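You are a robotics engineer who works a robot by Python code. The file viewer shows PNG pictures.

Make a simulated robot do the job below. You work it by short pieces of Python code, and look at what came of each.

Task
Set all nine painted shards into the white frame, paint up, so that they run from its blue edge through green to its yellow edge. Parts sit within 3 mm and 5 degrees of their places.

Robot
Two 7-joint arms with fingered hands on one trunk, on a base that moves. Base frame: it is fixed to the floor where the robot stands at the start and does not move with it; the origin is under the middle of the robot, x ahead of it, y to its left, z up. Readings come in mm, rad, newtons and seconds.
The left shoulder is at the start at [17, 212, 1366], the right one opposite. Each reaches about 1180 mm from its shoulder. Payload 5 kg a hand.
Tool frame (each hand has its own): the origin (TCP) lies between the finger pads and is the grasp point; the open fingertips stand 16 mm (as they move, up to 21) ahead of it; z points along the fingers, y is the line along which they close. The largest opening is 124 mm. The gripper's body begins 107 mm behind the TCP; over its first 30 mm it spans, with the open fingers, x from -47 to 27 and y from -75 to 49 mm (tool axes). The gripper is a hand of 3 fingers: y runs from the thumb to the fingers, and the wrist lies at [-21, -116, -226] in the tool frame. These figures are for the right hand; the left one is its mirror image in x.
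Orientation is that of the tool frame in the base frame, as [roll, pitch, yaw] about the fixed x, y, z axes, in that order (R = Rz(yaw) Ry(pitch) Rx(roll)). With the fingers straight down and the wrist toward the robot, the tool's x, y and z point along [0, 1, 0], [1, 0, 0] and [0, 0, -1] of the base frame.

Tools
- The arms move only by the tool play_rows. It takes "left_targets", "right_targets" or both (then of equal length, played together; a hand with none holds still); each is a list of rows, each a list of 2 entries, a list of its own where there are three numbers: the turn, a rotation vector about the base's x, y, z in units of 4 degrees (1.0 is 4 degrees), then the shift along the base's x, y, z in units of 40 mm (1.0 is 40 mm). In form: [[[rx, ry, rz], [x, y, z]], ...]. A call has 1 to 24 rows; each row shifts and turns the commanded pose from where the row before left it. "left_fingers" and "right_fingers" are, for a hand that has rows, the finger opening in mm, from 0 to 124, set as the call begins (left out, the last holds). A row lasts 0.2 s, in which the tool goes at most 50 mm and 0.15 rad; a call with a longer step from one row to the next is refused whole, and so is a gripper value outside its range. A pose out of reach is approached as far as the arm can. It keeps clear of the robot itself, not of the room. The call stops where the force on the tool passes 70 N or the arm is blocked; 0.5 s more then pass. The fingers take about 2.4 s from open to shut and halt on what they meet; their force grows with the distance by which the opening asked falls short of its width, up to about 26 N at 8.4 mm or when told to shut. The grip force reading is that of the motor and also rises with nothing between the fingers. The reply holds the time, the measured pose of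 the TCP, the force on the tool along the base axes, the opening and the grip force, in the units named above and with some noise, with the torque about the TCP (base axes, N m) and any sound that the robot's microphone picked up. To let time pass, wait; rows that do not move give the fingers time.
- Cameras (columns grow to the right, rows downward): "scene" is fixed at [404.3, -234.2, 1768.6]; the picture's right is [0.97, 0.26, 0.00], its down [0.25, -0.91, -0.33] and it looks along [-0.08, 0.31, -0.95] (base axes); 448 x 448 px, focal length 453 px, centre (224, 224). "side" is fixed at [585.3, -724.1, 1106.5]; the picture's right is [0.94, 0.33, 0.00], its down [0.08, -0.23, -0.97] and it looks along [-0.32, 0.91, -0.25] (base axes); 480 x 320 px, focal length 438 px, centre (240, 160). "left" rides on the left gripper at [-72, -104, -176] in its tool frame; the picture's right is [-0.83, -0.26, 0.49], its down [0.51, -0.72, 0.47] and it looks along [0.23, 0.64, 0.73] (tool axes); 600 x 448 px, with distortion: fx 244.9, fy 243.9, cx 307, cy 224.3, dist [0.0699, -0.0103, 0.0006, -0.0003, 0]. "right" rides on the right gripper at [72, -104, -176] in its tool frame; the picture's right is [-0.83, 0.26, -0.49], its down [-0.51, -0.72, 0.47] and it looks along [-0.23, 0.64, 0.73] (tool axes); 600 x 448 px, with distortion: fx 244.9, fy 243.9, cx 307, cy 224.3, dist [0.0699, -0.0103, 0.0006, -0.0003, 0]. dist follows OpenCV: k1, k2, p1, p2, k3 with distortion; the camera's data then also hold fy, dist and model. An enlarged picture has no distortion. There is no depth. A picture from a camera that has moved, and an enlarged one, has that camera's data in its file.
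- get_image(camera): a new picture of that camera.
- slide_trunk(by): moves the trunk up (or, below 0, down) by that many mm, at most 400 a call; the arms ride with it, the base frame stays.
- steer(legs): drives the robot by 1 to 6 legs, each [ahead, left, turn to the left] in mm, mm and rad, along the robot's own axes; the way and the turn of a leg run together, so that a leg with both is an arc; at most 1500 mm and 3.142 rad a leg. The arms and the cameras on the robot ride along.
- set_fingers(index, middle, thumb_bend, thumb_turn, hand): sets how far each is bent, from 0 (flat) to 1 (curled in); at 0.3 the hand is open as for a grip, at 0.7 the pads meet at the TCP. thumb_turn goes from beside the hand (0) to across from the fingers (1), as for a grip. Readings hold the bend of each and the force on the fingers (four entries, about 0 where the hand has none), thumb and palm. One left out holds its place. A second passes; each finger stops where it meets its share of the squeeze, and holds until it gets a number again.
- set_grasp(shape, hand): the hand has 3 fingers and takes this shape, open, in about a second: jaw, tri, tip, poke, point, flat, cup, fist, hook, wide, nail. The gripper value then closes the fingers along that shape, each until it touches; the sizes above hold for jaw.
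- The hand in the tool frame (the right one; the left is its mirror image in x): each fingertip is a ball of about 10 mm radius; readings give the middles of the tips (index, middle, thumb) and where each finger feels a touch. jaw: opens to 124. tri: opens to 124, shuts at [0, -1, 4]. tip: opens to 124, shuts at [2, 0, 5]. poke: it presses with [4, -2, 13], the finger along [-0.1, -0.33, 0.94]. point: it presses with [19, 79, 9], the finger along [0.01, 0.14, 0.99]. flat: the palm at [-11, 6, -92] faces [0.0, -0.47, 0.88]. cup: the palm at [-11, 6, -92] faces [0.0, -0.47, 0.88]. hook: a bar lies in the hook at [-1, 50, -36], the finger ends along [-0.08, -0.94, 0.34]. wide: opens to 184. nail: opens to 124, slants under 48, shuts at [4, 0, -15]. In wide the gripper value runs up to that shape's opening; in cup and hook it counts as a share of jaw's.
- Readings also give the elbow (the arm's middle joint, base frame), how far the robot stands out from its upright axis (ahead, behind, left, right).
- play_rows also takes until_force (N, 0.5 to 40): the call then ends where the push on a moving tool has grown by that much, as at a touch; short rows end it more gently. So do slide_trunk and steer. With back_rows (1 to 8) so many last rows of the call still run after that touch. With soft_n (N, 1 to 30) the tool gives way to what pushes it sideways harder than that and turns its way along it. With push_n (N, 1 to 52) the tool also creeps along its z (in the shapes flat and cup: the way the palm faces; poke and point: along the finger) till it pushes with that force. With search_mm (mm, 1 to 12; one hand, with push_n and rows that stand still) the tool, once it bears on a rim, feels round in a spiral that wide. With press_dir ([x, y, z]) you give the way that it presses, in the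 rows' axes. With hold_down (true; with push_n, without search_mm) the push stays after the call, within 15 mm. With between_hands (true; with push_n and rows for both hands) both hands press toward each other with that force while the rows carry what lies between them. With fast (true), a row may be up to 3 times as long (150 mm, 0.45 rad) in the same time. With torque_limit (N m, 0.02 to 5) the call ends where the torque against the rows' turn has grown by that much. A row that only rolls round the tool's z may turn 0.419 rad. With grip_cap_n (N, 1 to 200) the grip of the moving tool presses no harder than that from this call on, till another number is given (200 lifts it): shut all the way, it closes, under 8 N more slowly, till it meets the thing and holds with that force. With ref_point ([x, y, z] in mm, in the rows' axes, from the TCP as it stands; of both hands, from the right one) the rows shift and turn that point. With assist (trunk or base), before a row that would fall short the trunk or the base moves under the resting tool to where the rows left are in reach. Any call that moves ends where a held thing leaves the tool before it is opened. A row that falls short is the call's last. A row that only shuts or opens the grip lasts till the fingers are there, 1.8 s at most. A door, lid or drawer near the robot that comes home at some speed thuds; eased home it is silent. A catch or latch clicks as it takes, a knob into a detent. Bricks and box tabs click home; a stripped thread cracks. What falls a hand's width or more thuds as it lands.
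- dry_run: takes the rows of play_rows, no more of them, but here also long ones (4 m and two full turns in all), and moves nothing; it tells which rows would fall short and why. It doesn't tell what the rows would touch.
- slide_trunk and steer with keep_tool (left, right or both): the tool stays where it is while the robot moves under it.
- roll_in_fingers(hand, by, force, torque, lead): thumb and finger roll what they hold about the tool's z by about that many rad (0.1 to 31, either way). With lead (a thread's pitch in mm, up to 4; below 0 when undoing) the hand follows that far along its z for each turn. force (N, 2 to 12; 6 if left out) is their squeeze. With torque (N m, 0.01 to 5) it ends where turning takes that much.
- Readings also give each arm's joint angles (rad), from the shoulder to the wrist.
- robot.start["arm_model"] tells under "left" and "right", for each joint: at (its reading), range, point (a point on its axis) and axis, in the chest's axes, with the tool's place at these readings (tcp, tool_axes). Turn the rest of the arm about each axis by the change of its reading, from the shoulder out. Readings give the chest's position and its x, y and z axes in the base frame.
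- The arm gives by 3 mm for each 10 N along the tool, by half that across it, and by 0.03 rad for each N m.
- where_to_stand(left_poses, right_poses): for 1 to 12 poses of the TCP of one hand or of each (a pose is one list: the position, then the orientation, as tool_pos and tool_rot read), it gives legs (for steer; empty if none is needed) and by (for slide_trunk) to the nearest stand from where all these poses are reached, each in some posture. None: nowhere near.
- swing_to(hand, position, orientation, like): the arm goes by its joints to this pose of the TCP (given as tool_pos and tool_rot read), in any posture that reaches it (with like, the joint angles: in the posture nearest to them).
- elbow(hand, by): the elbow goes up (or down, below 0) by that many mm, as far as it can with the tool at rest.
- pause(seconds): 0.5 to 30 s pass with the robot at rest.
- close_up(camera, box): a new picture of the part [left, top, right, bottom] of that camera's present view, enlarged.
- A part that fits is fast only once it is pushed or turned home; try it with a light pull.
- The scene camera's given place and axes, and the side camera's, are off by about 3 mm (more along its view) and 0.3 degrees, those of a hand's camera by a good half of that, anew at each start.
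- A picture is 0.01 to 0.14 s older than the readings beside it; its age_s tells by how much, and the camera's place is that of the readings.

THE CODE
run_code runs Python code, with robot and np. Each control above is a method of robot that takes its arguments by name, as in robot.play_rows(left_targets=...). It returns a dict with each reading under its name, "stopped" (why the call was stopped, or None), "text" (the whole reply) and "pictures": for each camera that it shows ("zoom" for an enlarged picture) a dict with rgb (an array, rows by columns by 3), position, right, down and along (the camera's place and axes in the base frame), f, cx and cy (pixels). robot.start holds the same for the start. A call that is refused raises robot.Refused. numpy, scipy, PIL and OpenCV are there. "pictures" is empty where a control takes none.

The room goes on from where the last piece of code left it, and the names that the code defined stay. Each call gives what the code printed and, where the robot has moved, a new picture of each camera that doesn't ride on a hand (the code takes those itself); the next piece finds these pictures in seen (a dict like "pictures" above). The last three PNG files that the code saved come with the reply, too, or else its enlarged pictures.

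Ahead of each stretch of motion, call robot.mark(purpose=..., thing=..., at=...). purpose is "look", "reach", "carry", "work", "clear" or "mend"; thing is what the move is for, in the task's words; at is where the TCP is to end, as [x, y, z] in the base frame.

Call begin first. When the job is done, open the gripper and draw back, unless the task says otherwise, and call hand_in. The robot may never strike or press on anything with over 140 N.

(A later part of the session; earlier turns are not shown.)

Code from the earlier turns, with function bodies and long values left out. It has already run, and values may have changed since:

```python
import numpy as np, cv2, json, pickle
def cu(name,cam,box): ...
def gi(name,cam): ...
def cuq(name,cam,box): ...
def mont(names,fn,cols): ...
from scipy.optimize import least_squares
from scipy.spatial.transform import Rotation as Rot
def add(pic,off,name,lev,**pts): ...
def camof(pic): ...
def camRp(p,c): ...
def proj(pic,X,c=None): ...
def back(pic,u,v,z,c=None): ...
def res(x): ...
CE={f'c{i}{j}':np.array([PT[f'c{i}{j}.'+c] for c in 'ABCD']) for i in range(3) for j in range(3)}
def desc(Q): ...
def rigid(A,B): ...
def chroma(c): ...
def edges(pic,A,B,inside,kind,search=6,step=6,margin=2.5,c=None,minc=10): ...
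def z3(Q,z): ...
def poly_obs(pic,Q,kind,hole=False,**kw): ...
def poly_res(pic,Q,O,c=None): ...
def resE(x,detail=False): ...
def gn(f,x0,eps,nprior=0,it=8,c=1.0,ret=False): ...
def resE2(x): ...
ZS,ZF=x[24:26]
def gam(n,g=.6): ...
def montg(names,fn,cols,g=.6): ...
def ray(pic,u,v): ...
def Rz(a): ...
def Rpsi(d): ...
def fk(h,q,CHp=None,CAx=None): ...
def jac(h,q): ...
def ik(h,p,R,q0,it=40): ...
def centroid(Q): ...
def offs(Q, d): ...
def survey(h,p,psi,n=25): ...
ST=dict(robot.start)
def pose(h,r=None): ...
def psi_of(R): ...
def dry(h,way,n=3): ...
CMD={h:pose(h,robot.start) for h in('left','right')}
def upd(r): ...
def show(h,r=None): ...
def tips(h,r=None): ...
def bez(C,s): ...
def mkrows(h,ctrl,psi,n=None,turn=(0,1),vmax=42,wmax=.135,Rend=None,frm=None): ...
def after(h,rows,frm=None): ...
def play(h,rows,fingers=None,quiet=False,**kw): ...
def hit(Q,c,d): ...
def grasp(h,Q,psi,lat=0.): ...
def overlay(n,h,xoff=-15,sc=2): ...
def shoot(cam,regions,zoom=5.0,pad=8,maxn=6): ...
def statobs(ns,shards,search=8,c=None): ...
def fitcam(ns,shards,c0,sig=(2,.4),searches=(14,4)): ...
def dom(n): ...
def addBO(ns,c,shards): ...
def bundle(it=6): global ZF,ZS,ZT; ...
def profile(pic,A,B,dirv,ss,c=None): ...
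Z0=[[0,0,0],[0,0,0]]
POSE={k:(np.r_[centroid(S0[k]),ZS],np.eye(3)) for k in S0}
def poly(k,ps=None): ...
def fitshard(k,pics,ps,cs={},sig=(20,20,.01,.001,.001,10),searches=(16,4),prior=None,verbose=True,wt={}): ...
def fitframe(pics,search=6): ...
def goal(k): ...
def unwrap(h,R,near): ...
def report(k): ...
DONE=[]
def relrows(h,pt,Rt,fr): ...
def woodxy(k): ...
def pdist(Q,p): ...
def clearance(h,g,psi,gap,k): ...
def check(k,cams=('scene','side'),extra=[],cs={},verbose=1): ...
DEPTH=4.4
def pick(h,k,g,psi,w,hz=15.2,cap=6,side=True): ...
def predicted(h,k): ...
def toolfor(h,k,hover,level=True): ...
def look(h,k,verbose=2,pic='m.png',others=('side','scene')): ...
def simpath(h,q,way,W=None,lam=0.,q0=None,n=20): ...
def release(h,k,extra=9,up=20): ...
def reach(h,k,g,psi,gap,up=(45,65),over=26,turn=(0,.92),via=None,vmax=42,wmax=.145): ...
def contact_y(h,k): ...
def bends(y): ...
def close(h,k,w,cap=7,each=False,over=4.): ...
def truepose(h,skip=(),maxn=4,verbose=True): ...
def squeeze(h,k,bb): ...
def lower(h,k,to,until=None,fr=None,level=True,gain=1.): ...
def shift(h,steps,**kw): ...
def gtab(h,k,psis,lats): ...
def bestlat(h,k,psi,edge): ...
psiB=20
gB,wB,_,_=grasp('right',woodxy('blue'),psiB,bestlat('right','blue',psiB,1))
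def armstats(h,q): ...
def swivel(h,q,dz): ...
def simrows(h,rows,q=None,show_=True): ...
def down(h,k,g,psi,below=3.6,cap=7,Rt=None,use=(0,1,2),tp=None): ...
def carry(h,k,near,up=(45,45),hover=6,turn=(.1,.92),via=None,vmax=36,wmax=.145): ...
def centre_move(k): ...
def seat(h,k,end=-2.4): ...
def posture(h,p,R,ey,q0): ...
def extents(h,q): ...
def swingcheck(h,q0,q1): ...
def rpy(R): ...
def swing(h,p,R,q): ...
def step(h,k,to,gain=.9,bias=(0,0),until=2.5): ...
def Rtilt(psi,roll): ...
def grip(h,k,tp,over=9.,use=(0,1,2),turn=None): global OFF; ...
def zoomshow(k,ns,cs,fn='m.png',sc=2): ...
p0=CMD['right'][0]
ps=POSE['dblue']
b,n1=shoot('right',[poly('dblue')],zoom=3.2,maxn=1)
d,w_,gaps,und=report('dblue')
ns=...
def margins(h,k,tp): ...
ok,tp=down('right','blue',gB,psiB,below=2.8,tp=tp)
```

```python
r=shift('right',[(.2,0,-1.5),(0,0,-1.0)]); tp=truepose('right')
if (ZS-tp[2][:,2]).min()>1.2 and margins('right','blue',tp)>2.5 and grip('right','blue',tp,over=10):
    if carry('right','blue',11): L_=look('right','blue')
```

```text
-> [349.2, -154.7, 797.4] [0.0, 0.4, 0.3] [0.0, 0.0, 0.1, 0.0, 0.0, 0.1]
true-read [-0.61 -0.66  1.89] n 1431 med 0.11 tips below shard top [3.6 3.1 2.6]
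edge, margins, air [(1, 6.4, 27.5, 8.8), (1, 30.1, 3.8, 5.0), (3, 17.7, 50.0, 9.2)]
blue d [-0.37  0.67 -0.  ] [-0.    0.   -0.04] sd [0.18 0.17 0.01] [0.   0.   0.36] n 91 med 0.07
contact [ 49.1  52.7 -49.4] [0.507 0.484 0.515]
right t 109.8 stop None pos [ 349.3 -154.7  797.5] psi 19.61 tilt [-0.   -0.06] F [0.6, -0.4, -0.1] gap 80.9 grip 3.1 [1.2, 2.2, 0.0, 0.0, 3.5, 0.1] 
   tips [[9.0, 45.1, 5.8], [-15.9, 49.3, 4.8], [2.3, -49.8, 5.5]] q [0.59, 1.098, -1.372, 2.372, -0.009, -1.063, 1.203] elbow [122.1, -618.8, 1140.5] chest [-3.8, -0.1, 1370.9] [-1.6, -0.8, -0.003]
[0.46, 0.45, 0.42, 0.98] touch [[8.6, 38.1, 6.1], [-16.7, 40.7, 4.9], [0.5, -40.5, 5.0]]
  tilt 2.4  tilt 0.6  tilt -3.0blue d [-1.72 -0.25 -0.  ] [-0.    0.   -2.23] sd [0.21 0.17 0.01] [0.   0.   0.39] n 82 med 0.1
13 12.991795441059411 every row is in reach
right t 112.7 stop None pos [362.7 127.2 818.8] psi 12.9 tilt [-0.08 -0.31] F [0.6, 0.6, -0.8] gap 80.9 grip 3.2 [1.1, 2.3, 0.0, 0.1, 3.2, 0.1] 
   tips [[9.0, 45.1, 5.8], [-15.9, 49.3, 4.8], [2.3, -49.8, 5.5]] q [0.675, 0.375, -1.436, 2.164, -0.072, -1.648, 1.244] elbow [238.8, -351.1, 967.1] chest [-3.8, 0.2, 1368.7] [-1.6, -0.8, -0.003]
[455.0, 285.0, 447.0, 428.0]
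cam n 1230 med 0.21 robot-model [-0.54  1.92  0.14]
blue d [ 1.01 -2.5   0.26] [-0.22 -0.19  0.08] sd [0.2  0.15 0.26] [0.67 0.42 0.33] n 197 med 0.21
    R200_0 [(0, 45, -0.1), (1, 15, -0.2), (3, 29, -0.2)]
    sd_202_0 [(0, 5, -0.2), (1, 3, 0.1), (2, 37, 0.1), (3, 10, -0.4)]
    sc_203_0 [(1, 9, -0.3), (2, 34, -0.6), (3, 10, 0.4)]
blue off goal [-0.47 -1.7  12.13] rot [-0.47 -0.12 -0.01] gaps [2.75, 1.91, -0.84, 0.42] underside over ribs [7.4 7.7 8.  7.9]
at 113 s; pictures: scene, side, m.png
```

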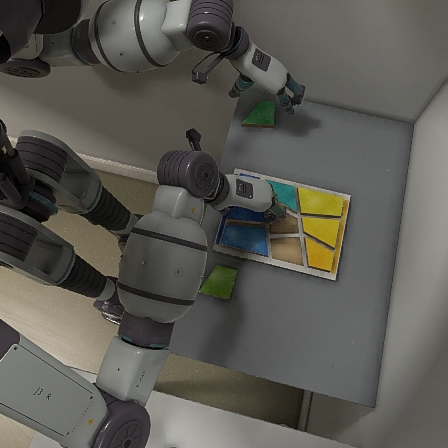

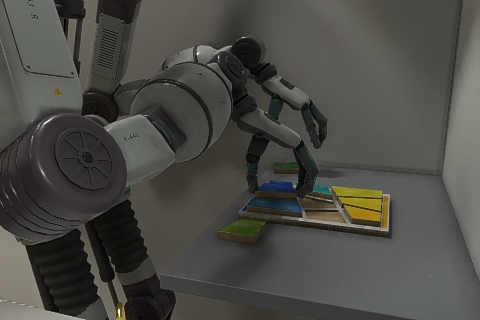

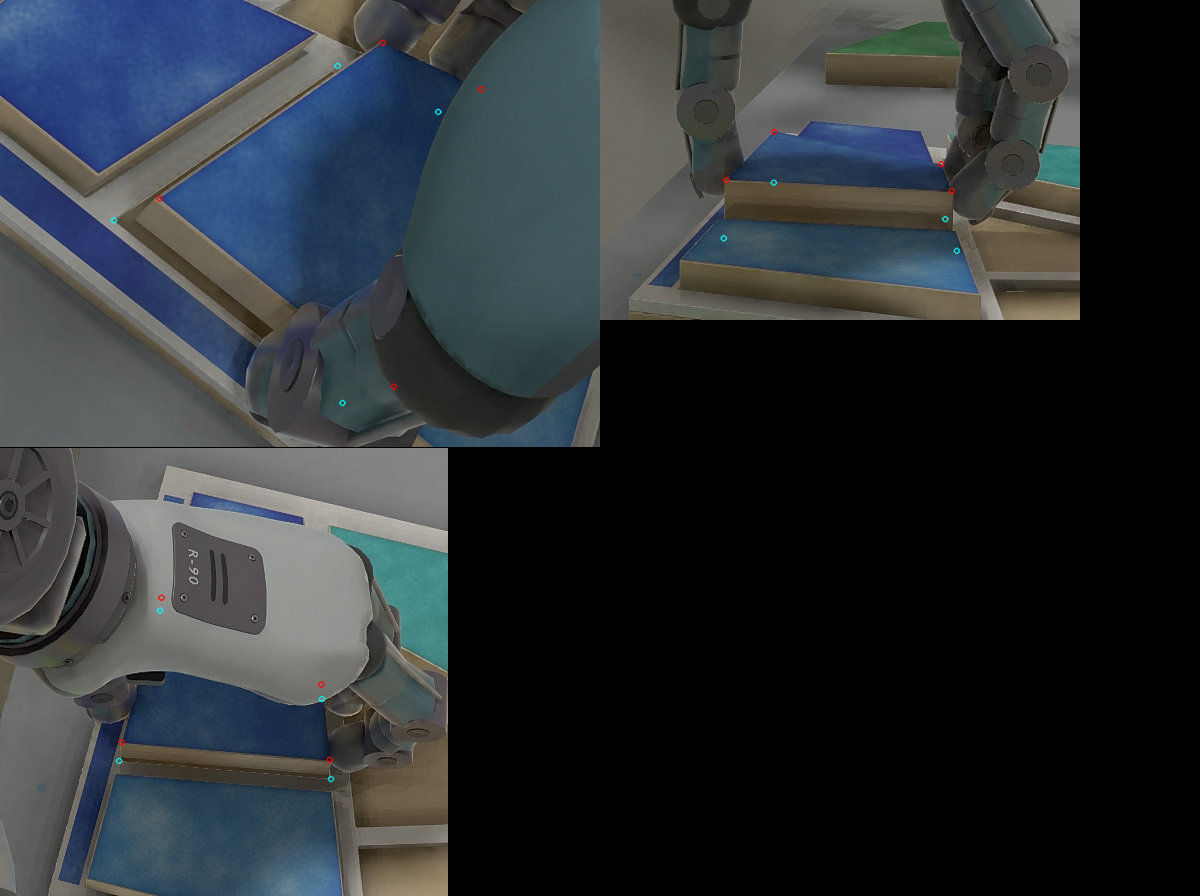

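```python
step('right','blue',2.5); d,w_,gaps,und=report('blue')
if min(gaps)>-.8:
    step('right','blue',-2.2,gain=.8)
```

```text
blue off goal [-0.47 -1.7  12.13] rot [-0.47 -0.12 -0.01] gaps [2.75, 1.91, -0.84, 0.42] underside over ribs [7.4 7.7 8.  7.9]
  -> [365.3, 128.0, 813.1] [0.1, -0.2, 0.4] [1.0, 2.3, 0.1, 0.1, 3.3, 0.1]
cam n 1177 med 0.26 robot-model [-0.29  0.46 -0.72]
blue d [-0.82  0.87  0.2 ] [-0.18  0.13  0.07] sd [0.22 0.15 0.31] [0.81 0.41 0.32] n 190 med 0.07
    R204_0 [(0, 44, 0.0), (1, 15, -0.1), (3, 29, -0.0)]
    sd_206_0 [(1, 3, -0.1), (2, 38, 0.0), (3, 10, -0.1)]
    sc_207_0 [(1, 9, -0.6), (2, 34, 0.1), (3, 8, 0.2)]
blue off goal [ 1.31 -0.02  6.62] rot [-0.63 -0.05  0.  ] gaps [0.72, -0.3, 0.45, 2.21] underside over ribs [1.8 2.1 2.5 2.5]
blue off goal [ 1.31 -0.02  6.62] rot [-0.63 -0.05  0.  ] gaps [0.72, -0.3, 0.45, 2.21] underside over ribs [1.8 2.1 2.5 2.5]
blue off goal [ 1.31 -0.02  6.62] rot [-0.63 -0.05  0.  ] gaps [0.72, -0.3, 0.45, 2.21] underside over ribs [1.8 2.1 2.5 2.5]
!! stopped in row 3 (right hand): the force on the tool changed by as much as was asked; the commanded pose now lies on the row's line, as far along as the tool got ['time: 115.3', "right joints allow a turn about the tool's z of: [0.873, -5.061]", 'trunk travel left (down, up): [-549.0, 15.0]', 'robot x, y, heading: [-1.6, -0.8, -0.003]', 'stands out: [456.0, 286.0, 447.0, 427.0]', 'chest position: [-3.8, 0.4, 1368.7]', 'chest axes: [[0.9837, 0.0, -0.18], [0.0, 1.0, 0.0], [0.18, 0.0, 0.9837]]', "stopped in row 3 (right hand): the force on the tool changed by as much as was asked; the commanded pose now lies on the row's line, as far along as the tool got"]
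  -> [363.8, 129.4, 808.9] [0.1, 0.1, 0.4] [1.1, 3.0, 0.0, 0.1, 3.3, 0.0]
cam n 1114 med 0.25 robot-model [0.32 0.59 0.05]
blue d [ 0.9  -1.69  0.59] [ 0.22 -0.13 -0.05] sd [0.18 0.15 0.2 ] [0.47 0.41 0.33] n 212 med 0.13
    R208_0 [(0, 44, -0.1), (1, 15, -0.1), (3, 29, -0.1)]
    sd_210_0 [(0, 28, -0.1), (1, 4, 0.2), (2, 38, 0.1), (3, 3, 0.0)]
    sc_211_0 [(1, 9, -0.2), (2, 34, -0.3), (3, 8, 0.2)]
blue off goal [ 0.71 -0.31  3.01] rot [-0.4  -0.24 -0.04] gaps [1.05, 0.29, 0.35, 1.64] underside over ribs [-1.8 -1.3 -1.1 -1.3]
at 115 s; pictures: scene, side, m.png
```

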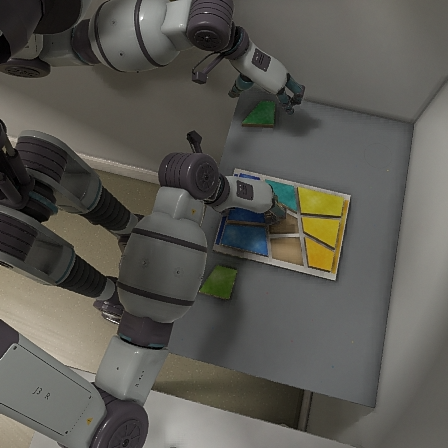

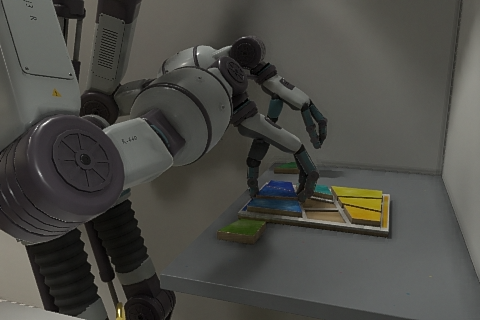

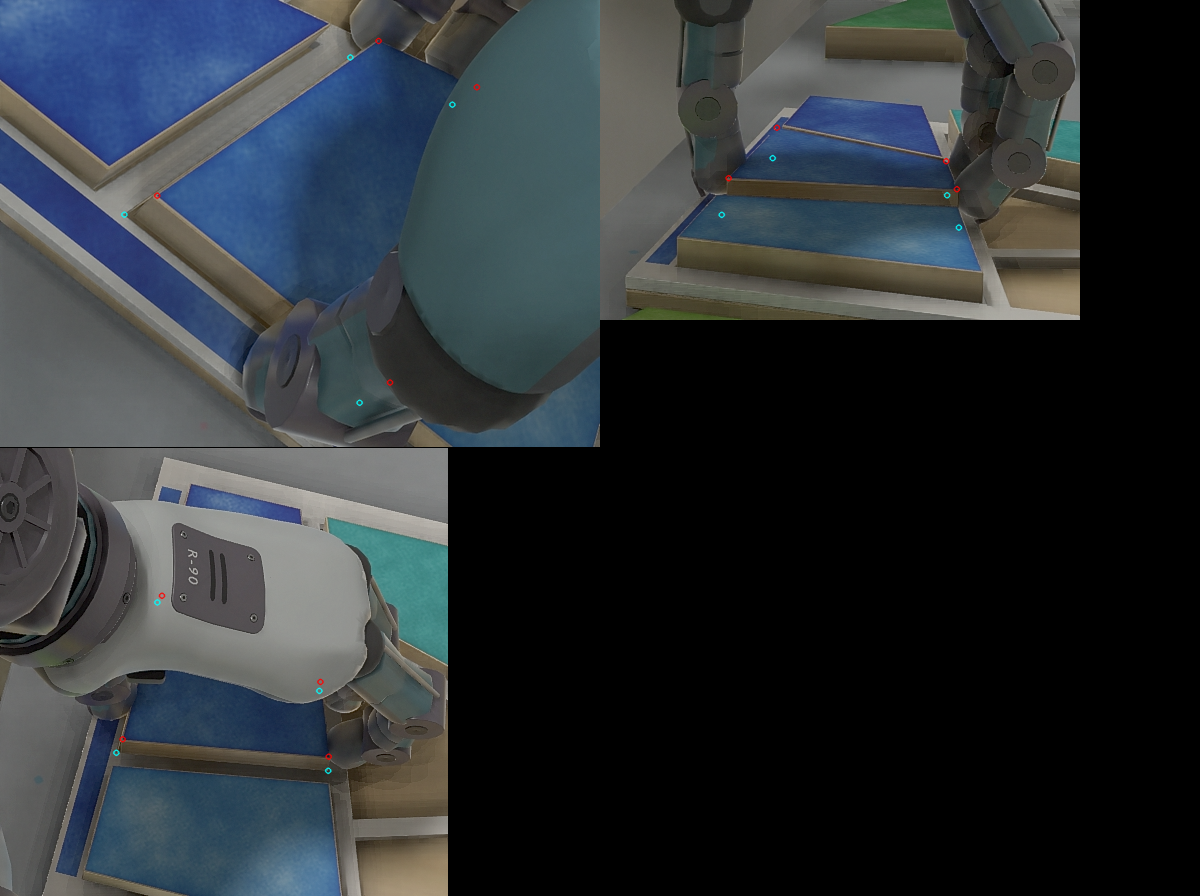

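```python
gtab('right','lgreen',(-3,-6,-9),(0,))
psi=-6; g,w,dd,info=grasp('right',woodxy('lgreen'),psi,0)
r=release('right','blue',extra=11,up=22)
POSE['blue']=(POSE['blue'][0]-[0,0,3],POSE['blue'][1])
if not r['stopped']: reach('right','lgreen',g,psi,w+14,up=(35,40),over=26)
ns=check('blue'); DONE.append('blue'); tp=truepose('right'); montg(ns,'m.png',2,.7); margins('right','lgreen',tp)
```

```text
lgreen -3 0 [346.4 -38. ] 56.7 -0.6 [(0, 26.6, 39.6), (0, 51.1, 15.1), (2, 33.8, 36.0)]
lgreen -6 0 [346.8 -38.1] 56.5 -1.8 [(0, 28.6, 37.6), (0, 53.1, 13.1), (2, 35.9, 34.0)]
lgreen -9 0 [347.2 -38.2] 56.5 -3.1 [(0, 30.5, 35.7), (0, 55.2, 11.0), (2, 37.9, 32.0)]
6 every row is in reach
right t 118.7 stop None pos [348.5 -36.  825.6] psi -6.06 tilt [-0.    0.29] F [1.1, -0.1, -0.4] gap 71.2 grip 0.1 [0.0, 0.0, 0.0, 0.0, 0.0, 0.0] 
   tips [[9.7, 45.5, 4.6], [-16.2, 44.9, 5.0], [-0.1, -46.3, 4.3]] q [0.541, 0.67, -1.326, 2.37, -0.138, -1.719, 1.454] elbow [165.0, -477.8, 998.0] chest [-3.5, 0.5, 1368.4] [-1.6, -0.8, -0.003]
[433.0, 286.0, 447.0, 565.0] [[394.8, -31.1, 821.0], [391.4, -56.8, 820.5], [302.4, -31.2, 821.3]]
blue d [-0.05 -0.21  0.06] [ 0.21  0.02 -0.04] sd [0.26 0.28 0.37] [0.68 0.61 0.49] n 147 med 0.09
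blue off goal [ 0.65 -0.52  0.06] rot [-0.19 -0.22 -0.09] gaps [1.18, 0.4, 0.17, 1.55] underside over ribs [-4.6 -4.2 -4.1 -4.4]
true-read [-0.25 -0.41  0.3 ] n 2198 med 0.16 tips below shard top [-23.5 -23.  -23.5]
edge, margins, air [(0, 25.7, 40.5, 9.7), (0, 51.6, 14.6, 7.0), (2, 37.7, 32.1, 7.0)]
at 119 s; pictures: scene, side, m.png
```

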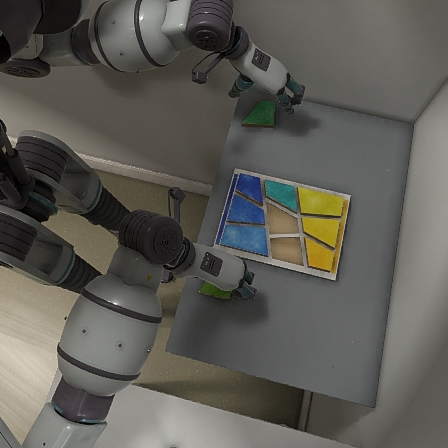

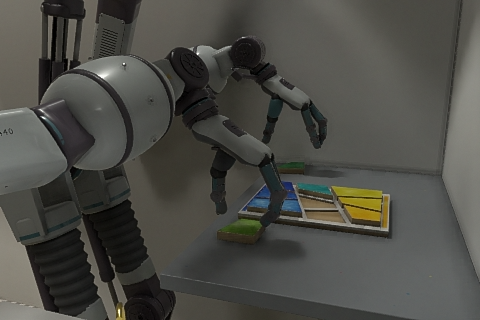

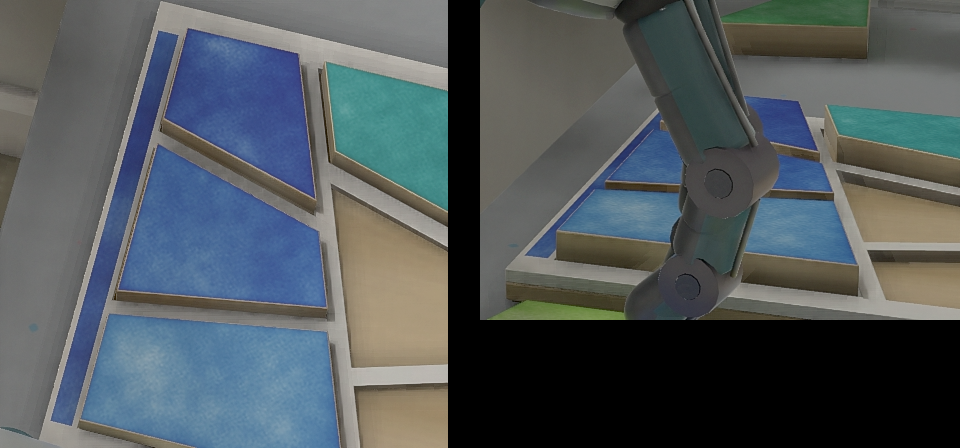

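```python
ok,tp=down('right','lgreen',g,psi,below=3.2,tp=tp)
lo=(ZS-tp[2][:,2])
if lo.min()<=1.0 and lo.min()>-2:
    shift('right',[(0,0,-(3-lo.mean())*.6),(0,0,-(3-lo.mean())*.4)]); tp=truepose('right'); ok=(ZS-tp[2][:,2]).min()>1.0
if ok and margins('right','lgreen',tp)>5 and grip('right','lgreen',tp,over=11):
    if carry('right','lgreen',103,up=(40,40),turn=(.02,.92)): L_=look('right','lgreen')
```

```text
true-read [ 0.49 -1.18  1.63] n 1940 med 0.19 tips below shard top [3.1 3.6 2.7]
down err [-0.  -1.3  0.1] [-0.5, 0.2, -0.1] [0.1, 0.1, 0.1, 0.0, 0.0, 0.0] [431.0, 285.0, 447.0, 568.0]
edge, margins, air [(0, 28.7, 37.5, 8.3), (0, 54.7, 11.5, 5.7), (2, 34.5, 35.3, 7.5)]
lgreen d [-1.35  1.48 -0.  ] [-0.    0.    0.11] sd [0.23 0.22 0.01] [0.   0.   0.71] n 81 med 0.52
contact [ 37.2  39.2 -38.7] [0.588 0.575 0.59 ]
right t 121.3 stop None pos [346.2 -38.1 798.4] psi -6.0 tilt [-0.12  0.24] F [-0.5, 0.7, 1.5] gap 57.6 grip 5.6 [3.1, 2.5, 0.1, 0.1, 6.0, 0.0] 
   tips [[8.4, 38.3, 4.8], [-15.9, 40.1, 5.4], [2.6, -33.6, 6.0]] q [0.515, 0.679, -1.335, 2.325, -0.166, -1.662, 1.468] elbow [154.4, -486.6, 995.7] chest [-3.5, 0.5, 1368.4] [-1.6, -0.8, -0.003]
[0.51, 0.5, 0.57, 1.0] touch [[8.4, 30.6, 4.7], [-17.4, 32.3, 6.1], [0.2, -25.9, 4.6]]
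  tilt -0.9  tilt 4.9  tilt -9.6lgreen d [ 1.71 -0.08 -0.  ] [ 0.    0.   -0.89] sd [0.29 0.23 0.01] [0.   0.   0.75] n 70 med 0.35
19 104.05114488453387 every row is in reach
right t 125.4 stop None pos [469.   69.8 819.3] psi 103.9 tilt [-0.13 -0.19] F [-0.3, 0.0, -0.7] gap 57.4 grip 6.3 [3.1, 2.9, 0.0, 0.0, 5.9, 0.1] 
   tips [[9.1, 38.7, 5.9], [-15.5, 41.0, 5.6], [1.0, -34.0, 4.3]] q [1.283, 0.574, -1.695, 1.824, 1.482, -0.777, -0.682] elbow [389.4, -440.7, 1169.9] chest [-3.5, 0.2, 1368.4] [-1.6, -0.8, -0.003]
[598.0, 285.0, 447.0, 519.0]
cam n 1279 med 0.11 robot-model [ 1.59 -0.11  0.1 ]
lgreen d [-0.46  1.16 -0.65] [-0.47  1.01  0.71] sd [0.19 0.31 0.3 ] [0.44 0.54 0.65] n 169 med 0.2
    R220_0 [(0, 27, 0.1), (2, 18, -0.0), (3, 27, -0.3)]
    sd_222_0 [(0, 15, -0.2), (1, 13, -0.0), (2, 24, -0.0), (3, 8, 0.3)]
    sc_223_0 [(0, 12, -0.3), (2, 7, 0.6), (3, 18, 0.9)]
lgreen off goal [-2.31  0.94 11.09] rot [-0.45  0.95  0.56] gaps [-1.07, 2.59, 1.31, -1.67] underside over ribs [7.3 6.1 6.2 7.4]
at 125 s; pictures: scene, side, m.png
```

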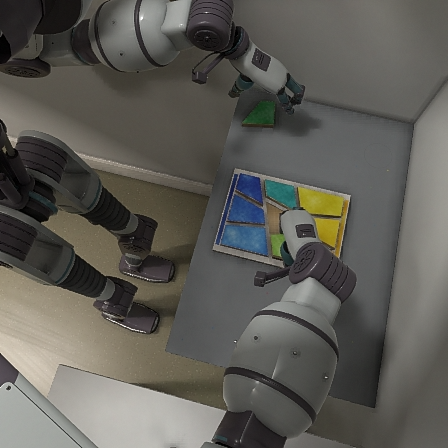

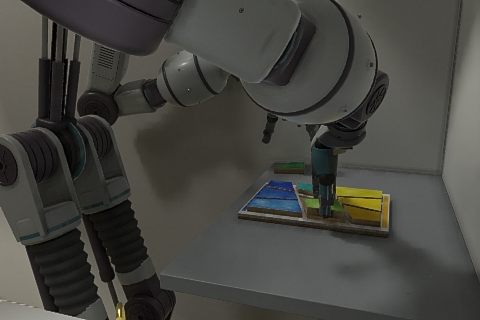

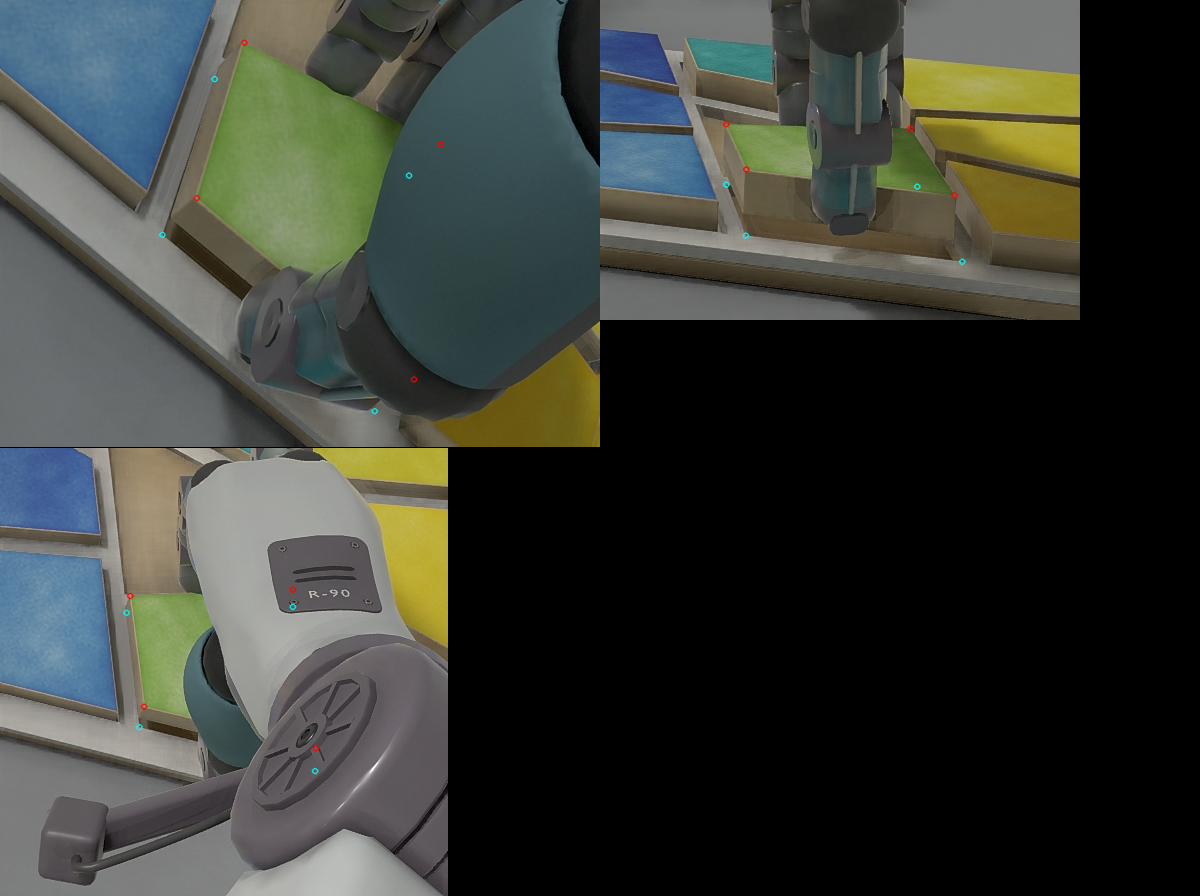

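```python
pt,Rt=toolfor('right','lgreen',3.0); r=play('right',relrows('right',pt,Rt,[(.55,.1),(.85,.3),(.85,.65),(.85,1)]),quiet=True); L_=look('right','lgreen',2); d,w_,gaps,und=report('lgreen')
if min(gaps)>-.8 and und.min()>.8:
    step('right','lgreen',-2.2,gain=.8)
```

```text
cam n 1257 med 0.13 robot-model [ 0.62 -0.65 -0.44]
lgreen d [-0.54 -0.79  1.19] [ 0.02 -0.01  0.23] sd [0.18 0.3  0.3 ] [0.43 0.54 0.61] n 170 med 0.15
    R224_0 [(0, 29, 0.1), (2, 18, -0.0), (3, 27, -0.2)]
    sd_226_0 [(0, 16, -0.2), (1, 13, 0.0), (2, 24, 0.0), (3, 8, 0.3)]
    sc_227_0 [(0, 11, -0.0), (2, 6, 0.2), (3, 18, 0.6)]
lgreen off goal [ 0.6  -0.62  6.61] rot [0.21 0.27 0.33] gaps [1.29, 0.28, -0.0, 0.9] underside over ribs [2.5 2.2 1.9 2.2]
lgreen off goal [ 0.6  -0.62  6.61] rot [0.21 0.27 0.33] gaps [1.29, 0.28, -0.0, 0.9] underside over ribs [2.5 2.2 1.9 2.2]
lgreen off goal [ 0.6  -0.62  6.61] rot [0.21 0.27 0.33] gaps [1.29, 0.28, -0.0, 0.9] underside over ribs [2.5 2.2 1.9 2.2]
  -> [471.4, 69.4, 811.3] [0.3, -0.5, -0.2] [3.4, 2.9, 0.0, 0.0, 5.8, 0.0]
cam n 1226 med 0.13 robot-model [ 0.92 -0.99 -0.72]
lgreen d [ 0.51 -0.43 -0.86] [-0.1   0.26 -0.07] sd [0.18 0.31 0.3 ] [0.42 0.54 0.61] n 171 med 0.14
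    R228_0 [(0, 29, 0.0), (2, 19, 0.0), (3, 27, -0.3)]
    sd_230_0 [(0, 16, -0.2), (1, 13, -0.0), (2, 24, -0.1), (3, 8, 0.4)]
    sc_231_0 [(0, 11, 0.0), (2, 6, 0.2), (3, 18, 0.6)]
lgreen off goal [ 0.11 -0.65  3.45] rot [0.11 0.53 0.26] gaps [1.21, 0.88, -0.02, 0.39] underside over ribs [-0.5 -1.1 -1.4 -0.8]
at 128 s; pictures: scene, side, m.png
```

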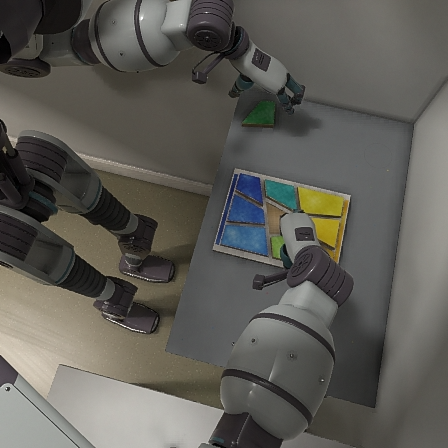

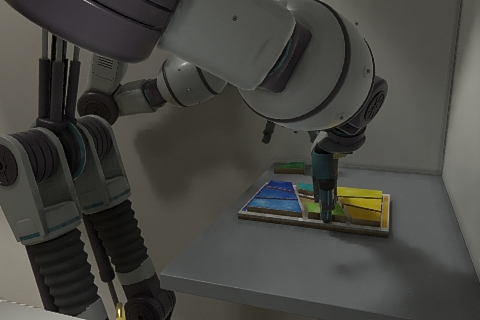

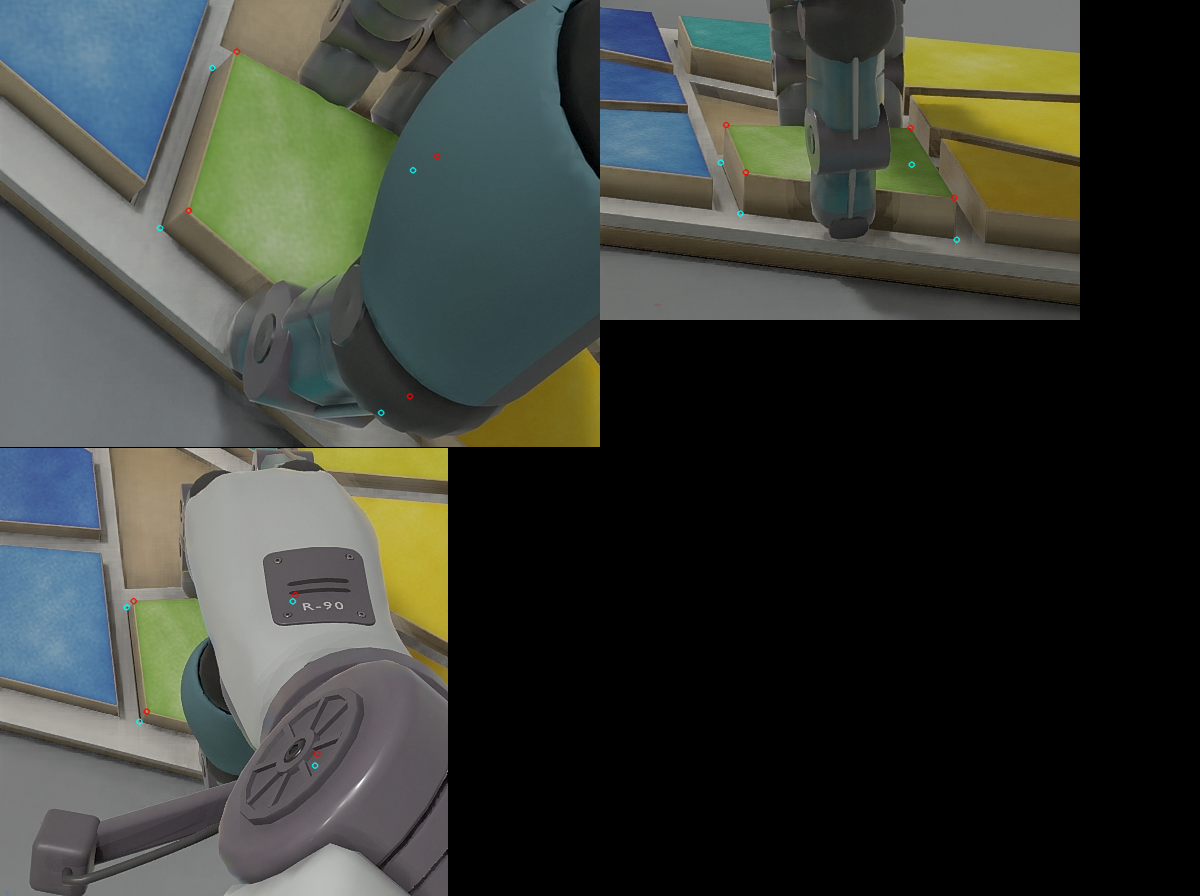

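```python
r=release('right','lgreen',extra=15,up=22); POSE['lgreen']=(POSE['lgreen'][0]-[0,0,3.3],POSE['lgreen'][1])
p0=CMD['right'][0]; tg=np.array([365,-165,890.])
rows=mkrows('right',[p0+[0,0,50],tg+[20,40,10],tg],35,turn=(.1,1)); d=robot.dry_run(right_targets=rows); print(len(rows),d['text'])
if 'every row' in d['text'] and not r['stopped']:
    robot.mark(purpose='clear',thing='light green shard',at=[float(v) for v in tg]); r=play('right',rows); print(r['stands out'])
ns=check('lgreen'); DONE.append('lgreen')
b,nf=shoot('scene',[z3(CE['out'],ZF)],zoom=5); fitframe(nf)
ng=shoot('scene',[poly('green')],zoom=5.5,maxn=1)[1]+shoot('side',[poly('green')],zoom=5.5,maxn=1)[1]; fitshard('green',ng,POSE['green'],searches=(8,3))
b,nl=shoot('left',[poly('green')],zoom=3.5,maxn=1); fitshard('green',nl,POSE['green'],verbose=2)
montg(ns+nl+[b],'m.png',2,.7)
```

```text
11 every row is in reach
right fingertips at the last pose, as now bent (base frame): [[397.0, -133.0, 886.0], [412.0, -153.0, 886.0], [325.0, -194.0, 887.0]]
right t 132.7 stop None pos [ 365.6 -168.1  891.3] psi 34.5 tilt [0.09 0.34] F [-0.3, -0.5, 0.4] gap 74.3 grip 0.2 [0.1, 0.0, 0.0, 0.0, 0.1, 0.1] 
   tips [[9.0, 45.5, 5.0], [-15.3, 45.8, 4.8], [0.4, -48.6, 4.0]] q [0.871, 1.255, -1.431, 2.485, 0.339, -0.901, 0.906] elbow [139.6, -657.5, 1228.1] chest [-3.5, 0.3, 1368.4] [-1.6, -0.8, -0.003]
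[453.0, 286.0, 447.0, 731.0]
lgreen d [ 0.23  0.04 -0.07] [-0.15 -0.48 -0.26] sd [0.21 0.26 0.22] [0.4  0.55 0.52] n 184 med 0.05
lgreen off goal [ 0.34 -0.6   0.08] rot [-0.03  0.05 -0.  ] gaps [1.44, 0.63, 0.11, 0.86] underside over ribs [-4.3 -4.4 -4.3 -4.3]
frame shift [-0.01 -0.03] 0.01 n 927 med 0.1
green d [ 0.02  0.01 -0.  ] [-0.   -0.   -0.01] sd [0.28 0.33 0.01] [0.   0.   0.54] n 126 med 0.06
green d [-0.93  0.89 -0.  ] [-0.   0.   0.1] sd [0.18 0.19 0.01] [0.  0.  0.3] n 126 med 0.21
    L237_0 [(0, 38, 0.2), (1, 16, 0.5), (2, 31, 0.2), (3, 41, 0.2)]
at 133 s; pictures: scene, side, m.png
```

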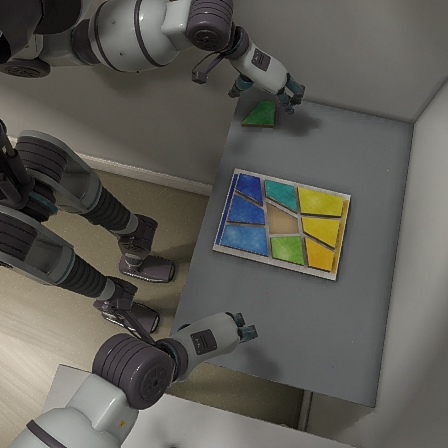

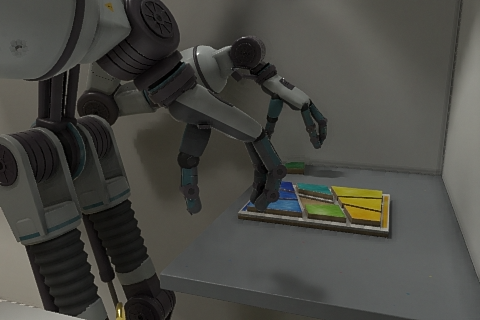

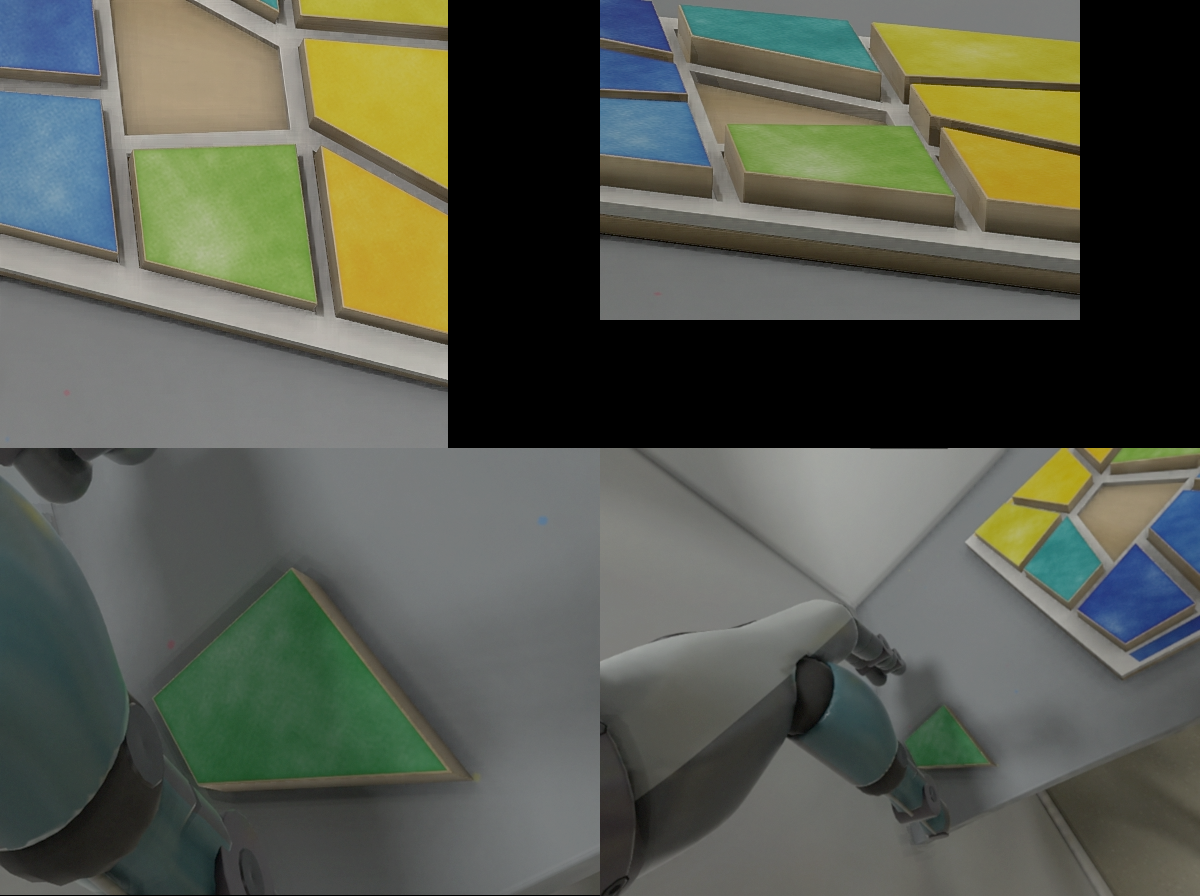

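```python
Q=woodxy('green'); com=centroid(Q); e=np.roll(Q,-1,0)-Q; N=np.c_[-e[:,1],e[:,0]]/np.linalg.norm(e,axis=1)[:,None]
bis=N[2]-N[0]; bis/=np.linalg.norm(bis); H_=hit(Q,com,bis); print(np.degrees(np.arctan2(bis[1],bis[0])),H_)
cT=com+bis*H_[0][0]+8.3*N[0]; cI=com+bis*H_[-1][0]+8.3*N[2]; half=np.linalg.norm(cI-cT)/2
tI=np.array([-8.8,half,5.5]); tT=np.array([0,-half,4.9])
def mkR(psi,roll,pitch): return Rpsi(psi)@Rot.from_euler('y',roll,degrees=True).as_matrix()@Rot.from_euler('x',pitch,degrees=True).as_matrix()
def f_(v):
    d=mkR(v[0],9,v[1])@(tI-tT); return [np.arctan2(d[1],d[0])-np.arctan2(*(cI-cT)[::-1]),d[2]/80]
v=least_squares(f_,[0,0]).x; RG=mkR(v[0],9,v[1]); pG=np.r_[(cI+cT)/2,ZS-2.6]-RG@((tI+tT)/2); print(v,pG,half,(pG+RG@tI).round(1),(pG+RG@tT).round(1),(pG+RG@[16,44,5]).round(1))
q0=np.array(ST['left_joint angles']); rows=relrows('left',pG,RG,[(.3,.12),(.65,.32),(.9,.52),(1,.7),(1,.84),(1,.94),(1,1)]); Qs=simrows('left',rows); print(extents('left',Qs[-1]),extents('left',q0))
tg,Rg=goal('green'); D=Rg@POSE['green'][1].T; pP=tg+[0,0,DEPTH+14]+D@(pG-POSE['green'][0]); RP=D@RG; print(pP,psi_of(RP))
rows2=mkrows('left',[pG+[0,0,60],pP+[0,0,45],pP],psi_of(RP),frm=(pG,RG),Rend=RP,turn=(.25,.95)); simrows('left',rows2,Qs[-1])
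qa,_=ik('left',pG+[0,0,40],RG,Qs[-1])
for ey in (310,350):
    q1,e_=posture('left',pP+[0,0,25],RP,ey,np.array([.14,.2,0,2.07,.8,-1.8,-1.15])); print(q1.round(2),e_); swingcheck('left',qa,q1)
```

```text
-6.0861580348349005 [(np.float64(-25.318543928812833), 0, np.float64(44.81463879310397), np.float64(35.56866105939956)), (np.float64(30.920487261050653), 2, np.float64(47.013020347830384), np.float64(18.810912549957127))]
[ 0.95451086 -1.5832961 ] [337.09651337 398.72578495 801.20178564] 36.075617576085556 [373.4 391.3 795.4] [301.2 399.  795.4] [380.9 415.9 800. ]
elbow y [320, 317, 312, 308, 305, 302, 300, 299] end [-213.  300.  954.] [-0.4   0.15  0.38  2.33  0.31 -1.12 -0.2 ] max y [433, 436, 439, 442, 443, 443, 443, 443]
(array([338.68055363, 399.93855944, 802.59693318]), np.float64(425.754569392881), np.float64(443.9122395149974), np.float64(785.4121545394663), array([-212.57941829,  299.63791619,  953.50281617])) (array([332.48404026, 388.91277449, 865.79514754]), np.float64(420.47848604838066), np.float64(433.24827351743585), np.float64(846.7928717037055), array([-200.54553253,  320.02712641,  951.77270678]))
[447.89781721 130.51633336 827.42891591] -82.21313674791378
elbow y [299, 298, 280, 288, 312, 335, 356, 375, 392, 407, 420, 430, 437, 441, 443, 443, 436] end [ 31. 436. 941.] [ 0.13  0.51 -0.25  2.13  0.96 -1.37 -0.97] max y [443, 433, 398, 388, 397, 420, 441, 460, 477, 492, 505, 515, 522, 526, 528, 528, 521]
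[ 0.1   0.2  -0.04  2.17  0.82 -1.67 -1.14] 0.12242218843550821
    [337. 399. 841.] maxx 424 maxy 442 minz 824 elbow [-207.  310.  953.]
    [356. 362. 832.] maxx 447 maxy 427 minz 813 elbow [-181.  310.  940.]
    [374. 326. 826.] maxx 466 maxy 415 minz 806 elbow [-154.  310.  928.]
    [390. 290. 824.] maxx 481 maxy 405 minz 804 elbow [-126.  310.  918.]
    [405. 255. 825.] maxx 491 maxy 395 minz 806 elbow [-98. 310. 910.]
    [418. 221. 829.] maxx 495 maxy 394 minz 810 elbow [-70. 309. 904.]
    [430. 189. 835.] maxx 495 maxy 394 minz 817 elbow [-41. 309. 899.]
    [440. 159. 843.] maxx 489 maxy 394 minz 826 elbow [-12. 309. 896.]
    [448. 131. 852.] maxx 487 maxy 394 minz 835 elbow [ 17. 309. 895.]
[ 0.11  0.29 -0.1   2.17  0.87 -1.6  -1.07] 0.09266987960761049
    [337. 399. 841.] maxx 424 maxy 442 minz 824 elbow [-207.  310.  953.]
    [360. 360. 834.] maxx 450 maxy 426 minz 815 elbow [-180.  315.  940.]
    [380. 322. 830.] maxx 471 maxy 418 minz 811 elbow [-152.  320.  930.]
    [398. 285. 829.] maxx 487 maxy 410 minz 810 elbow [-124.  325.  921.]
    [413. 249. 831.] maxx 496 maxy 414 minz 812 elbow [-95. 329. 914.]
    [425. 216. 834.] maxx 500 maxy 419 minz 817 elbow [-66. 334. 909.]
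    [435. 185. 839.] maxx 498 maxy 424 minz 822 elbow [-37. 339. 906.]
    [442. 156. 846.] maxx 492 maxy 428 minz 828 elbow [ -8. 343. 904.]
    [448. 131. 852.] maxx 487 maxy 433 minz 835 elbow [ 20. 348. 905.]
at 133 s; pictures: none, as the robot has not moved
```

```python
pt,Rt,T=truepose('left'); pm,Rm=pose('left')
robot.mark(purpose='reach',thing='green shard',at=[float(v) for v in pG])
rows=relrows('left',pm+(pG-pt),RG@Rt.T@Rm,[(.25,.08),(.55,.24),(.8,.42),(1,.6),(1,.75),(1,.87),(1,.95),(1,1)])
r=play('left',rows,fingers=69,grip_cap_n=5); print(r['stands out'],r['left_bend'])
tp=truepose('left'); pt,Rt,T=tp; print('err',(pt-pG).round(1),T.round(1),cI,cT)
b,nl=shoot('left',[poly('green')],zoom=3.5,maxn=1); montg(nl+[b],'m.png',2,.7); margins('left','green',tp)
```

```text
true-read [ 0.49 -1.21  0.5 ] n 1352 med 0.14 tips below shard top [-59.9 -65.4 -63.3]
left t 134.6 stop None pos [335.8 400.8 801.8] psi 1.0 tilt [1.22 8.87] F [0.3, -0.2, -0.1] gap 67.9 grip 0.0 [0.0, 0.0, 0.0, 0.0, 0.0, 0.0] 
   tips [[-8.5, 44.2, 4.9], [15.9, 44.2, 4.7], [0.3, -44.9, 3.6]] q [-0.426, 0.213, 0.358, 2.328, 0.305, -1.101, -0.131] elbow [-219.7, 324.7, 967.7] chest [-3.4, -0.1, 1370.1] [-1.6, -0.8, -0.003]
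[453.0, 301.0, 456.0, 730.0] [0.48, 0.48, 0.48, 1.0]
true-read [ 0.63 -1.8   0.6 ] n 752 med 0.22 tips below shard top [ 0.6 -3.4  0.3]
err [-0.7  0.3  1.2] [[380.9 392.2 797.4]
 [380.4 416.2 801.4]
 [291.6 399.1 797.7]] [373.1713005  391.37111276] [301.42673949 399.02086437]
edge, margins, air [(2, 46.6, 19.2, 6.0), (2, 22.2, 43.6, 9.9), (0, 44.3, 36.1, 7.4)]
at 135 s; pictures: scene, side, m.png
```

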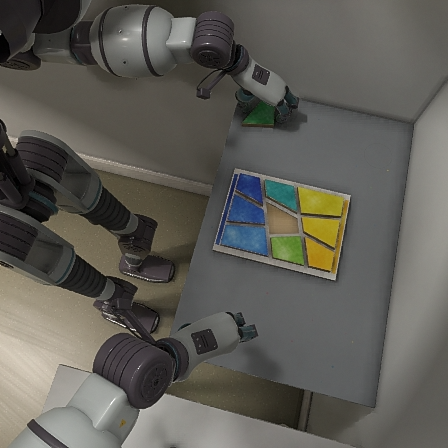

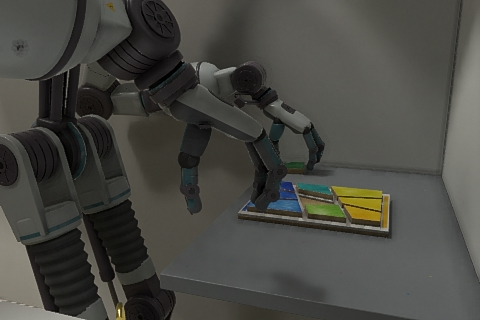

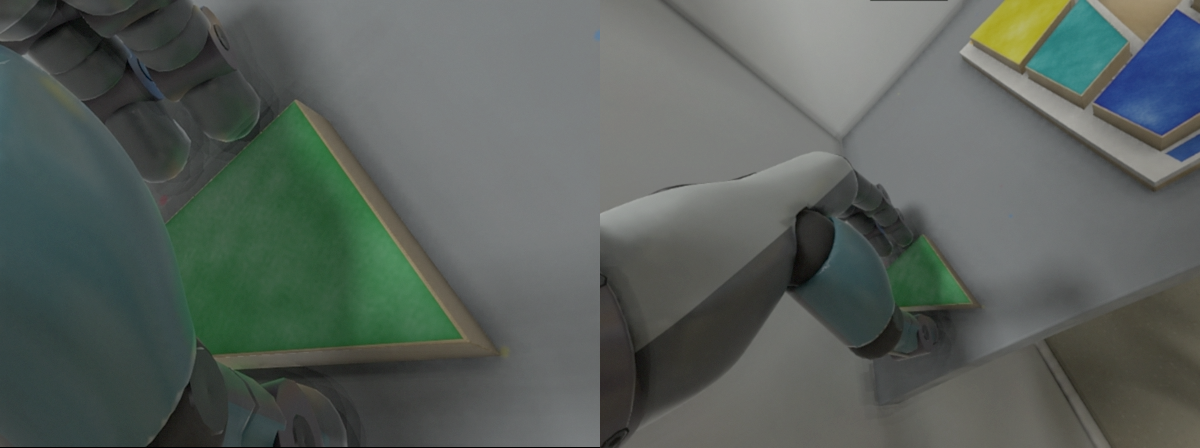

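```python
r=shift('left',[(.3,-.2,-1.3),(0,0,-.8)]); tp=truepose('left'); lo=ZS-tp[2][:,2]; print(tp[2].round(1))
if min(lo[0],lo[2])>1.2:
    ok=grip('left','green',tp,over=10,use=(0,2)); print(ok)
    T=tips('left'); tc=ST.get('left_touch'); p,R=pose('left')
    for t,c in zip(ST['left_fingertips'],tc):
        if c is not None: print((R@(np.array(c)-t)).round(1))
```

```text
-> [337.7, 400.3, 799.9] [0.5, 0.0, 0.0] [0.1, 0.0, 0.1, 0.0, 0.0, 0.0]
true-read [-0.85 -1.21  0.36] n 869 med 0.24 tips below shard top [ 2.7 -1.3  2.4]
[[381.3 392.1 795.3]
 [380.8 416.2 799.3]
 [292.  399.3 795.6]]
green d [ 0.62  1.06 -0.  ] [-0.    0.    0.09] sd [0.18 0.18 0.01] [0.   0.   0.31] n 103 med 0.05
contact [ 37.9  33.9 -37.4] [0.577 0.602 0.592]
left t 136.7 stop None pos [337.8 400.3 800.1] psi 0.92 tilt [1.34 8.87] F [0.3, 0.3, 0.4] gap 58.7 grip 2.6 [2.8, 0.1, 0.0, 0.1, 3.0, 0.1] 
   tips [[-9.1, 40.4, 4.8], [15.9, 44.2, 4.7], [-0.4, -32.7, 3.7]] q [-0.424, 0.211, 0.354, 2.323, 0.3, -1.096, -0.131] elbow [-220.9, 322.2, 963.7] chest [-3.5, -0.2, 1370.1] [-1.6, -0.8, -0.003]
[0.5, 0.48, 0.55, 1.0] touch [[-11.1, 32.4, 5.4], None, [-4.8, -25.4, 2.4]]
green d [ 4.9  -0.56 -0.  ] [-0.   0.  -0.1] sd [0.27 0.19 0.01] [0.   0.   0.39] n 94 med 0.42
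True
[-7.9 -2.  -1.1]
[ 7.4 -4.4  0.8]
at 137 s; pictures: scene, side, m.png
```

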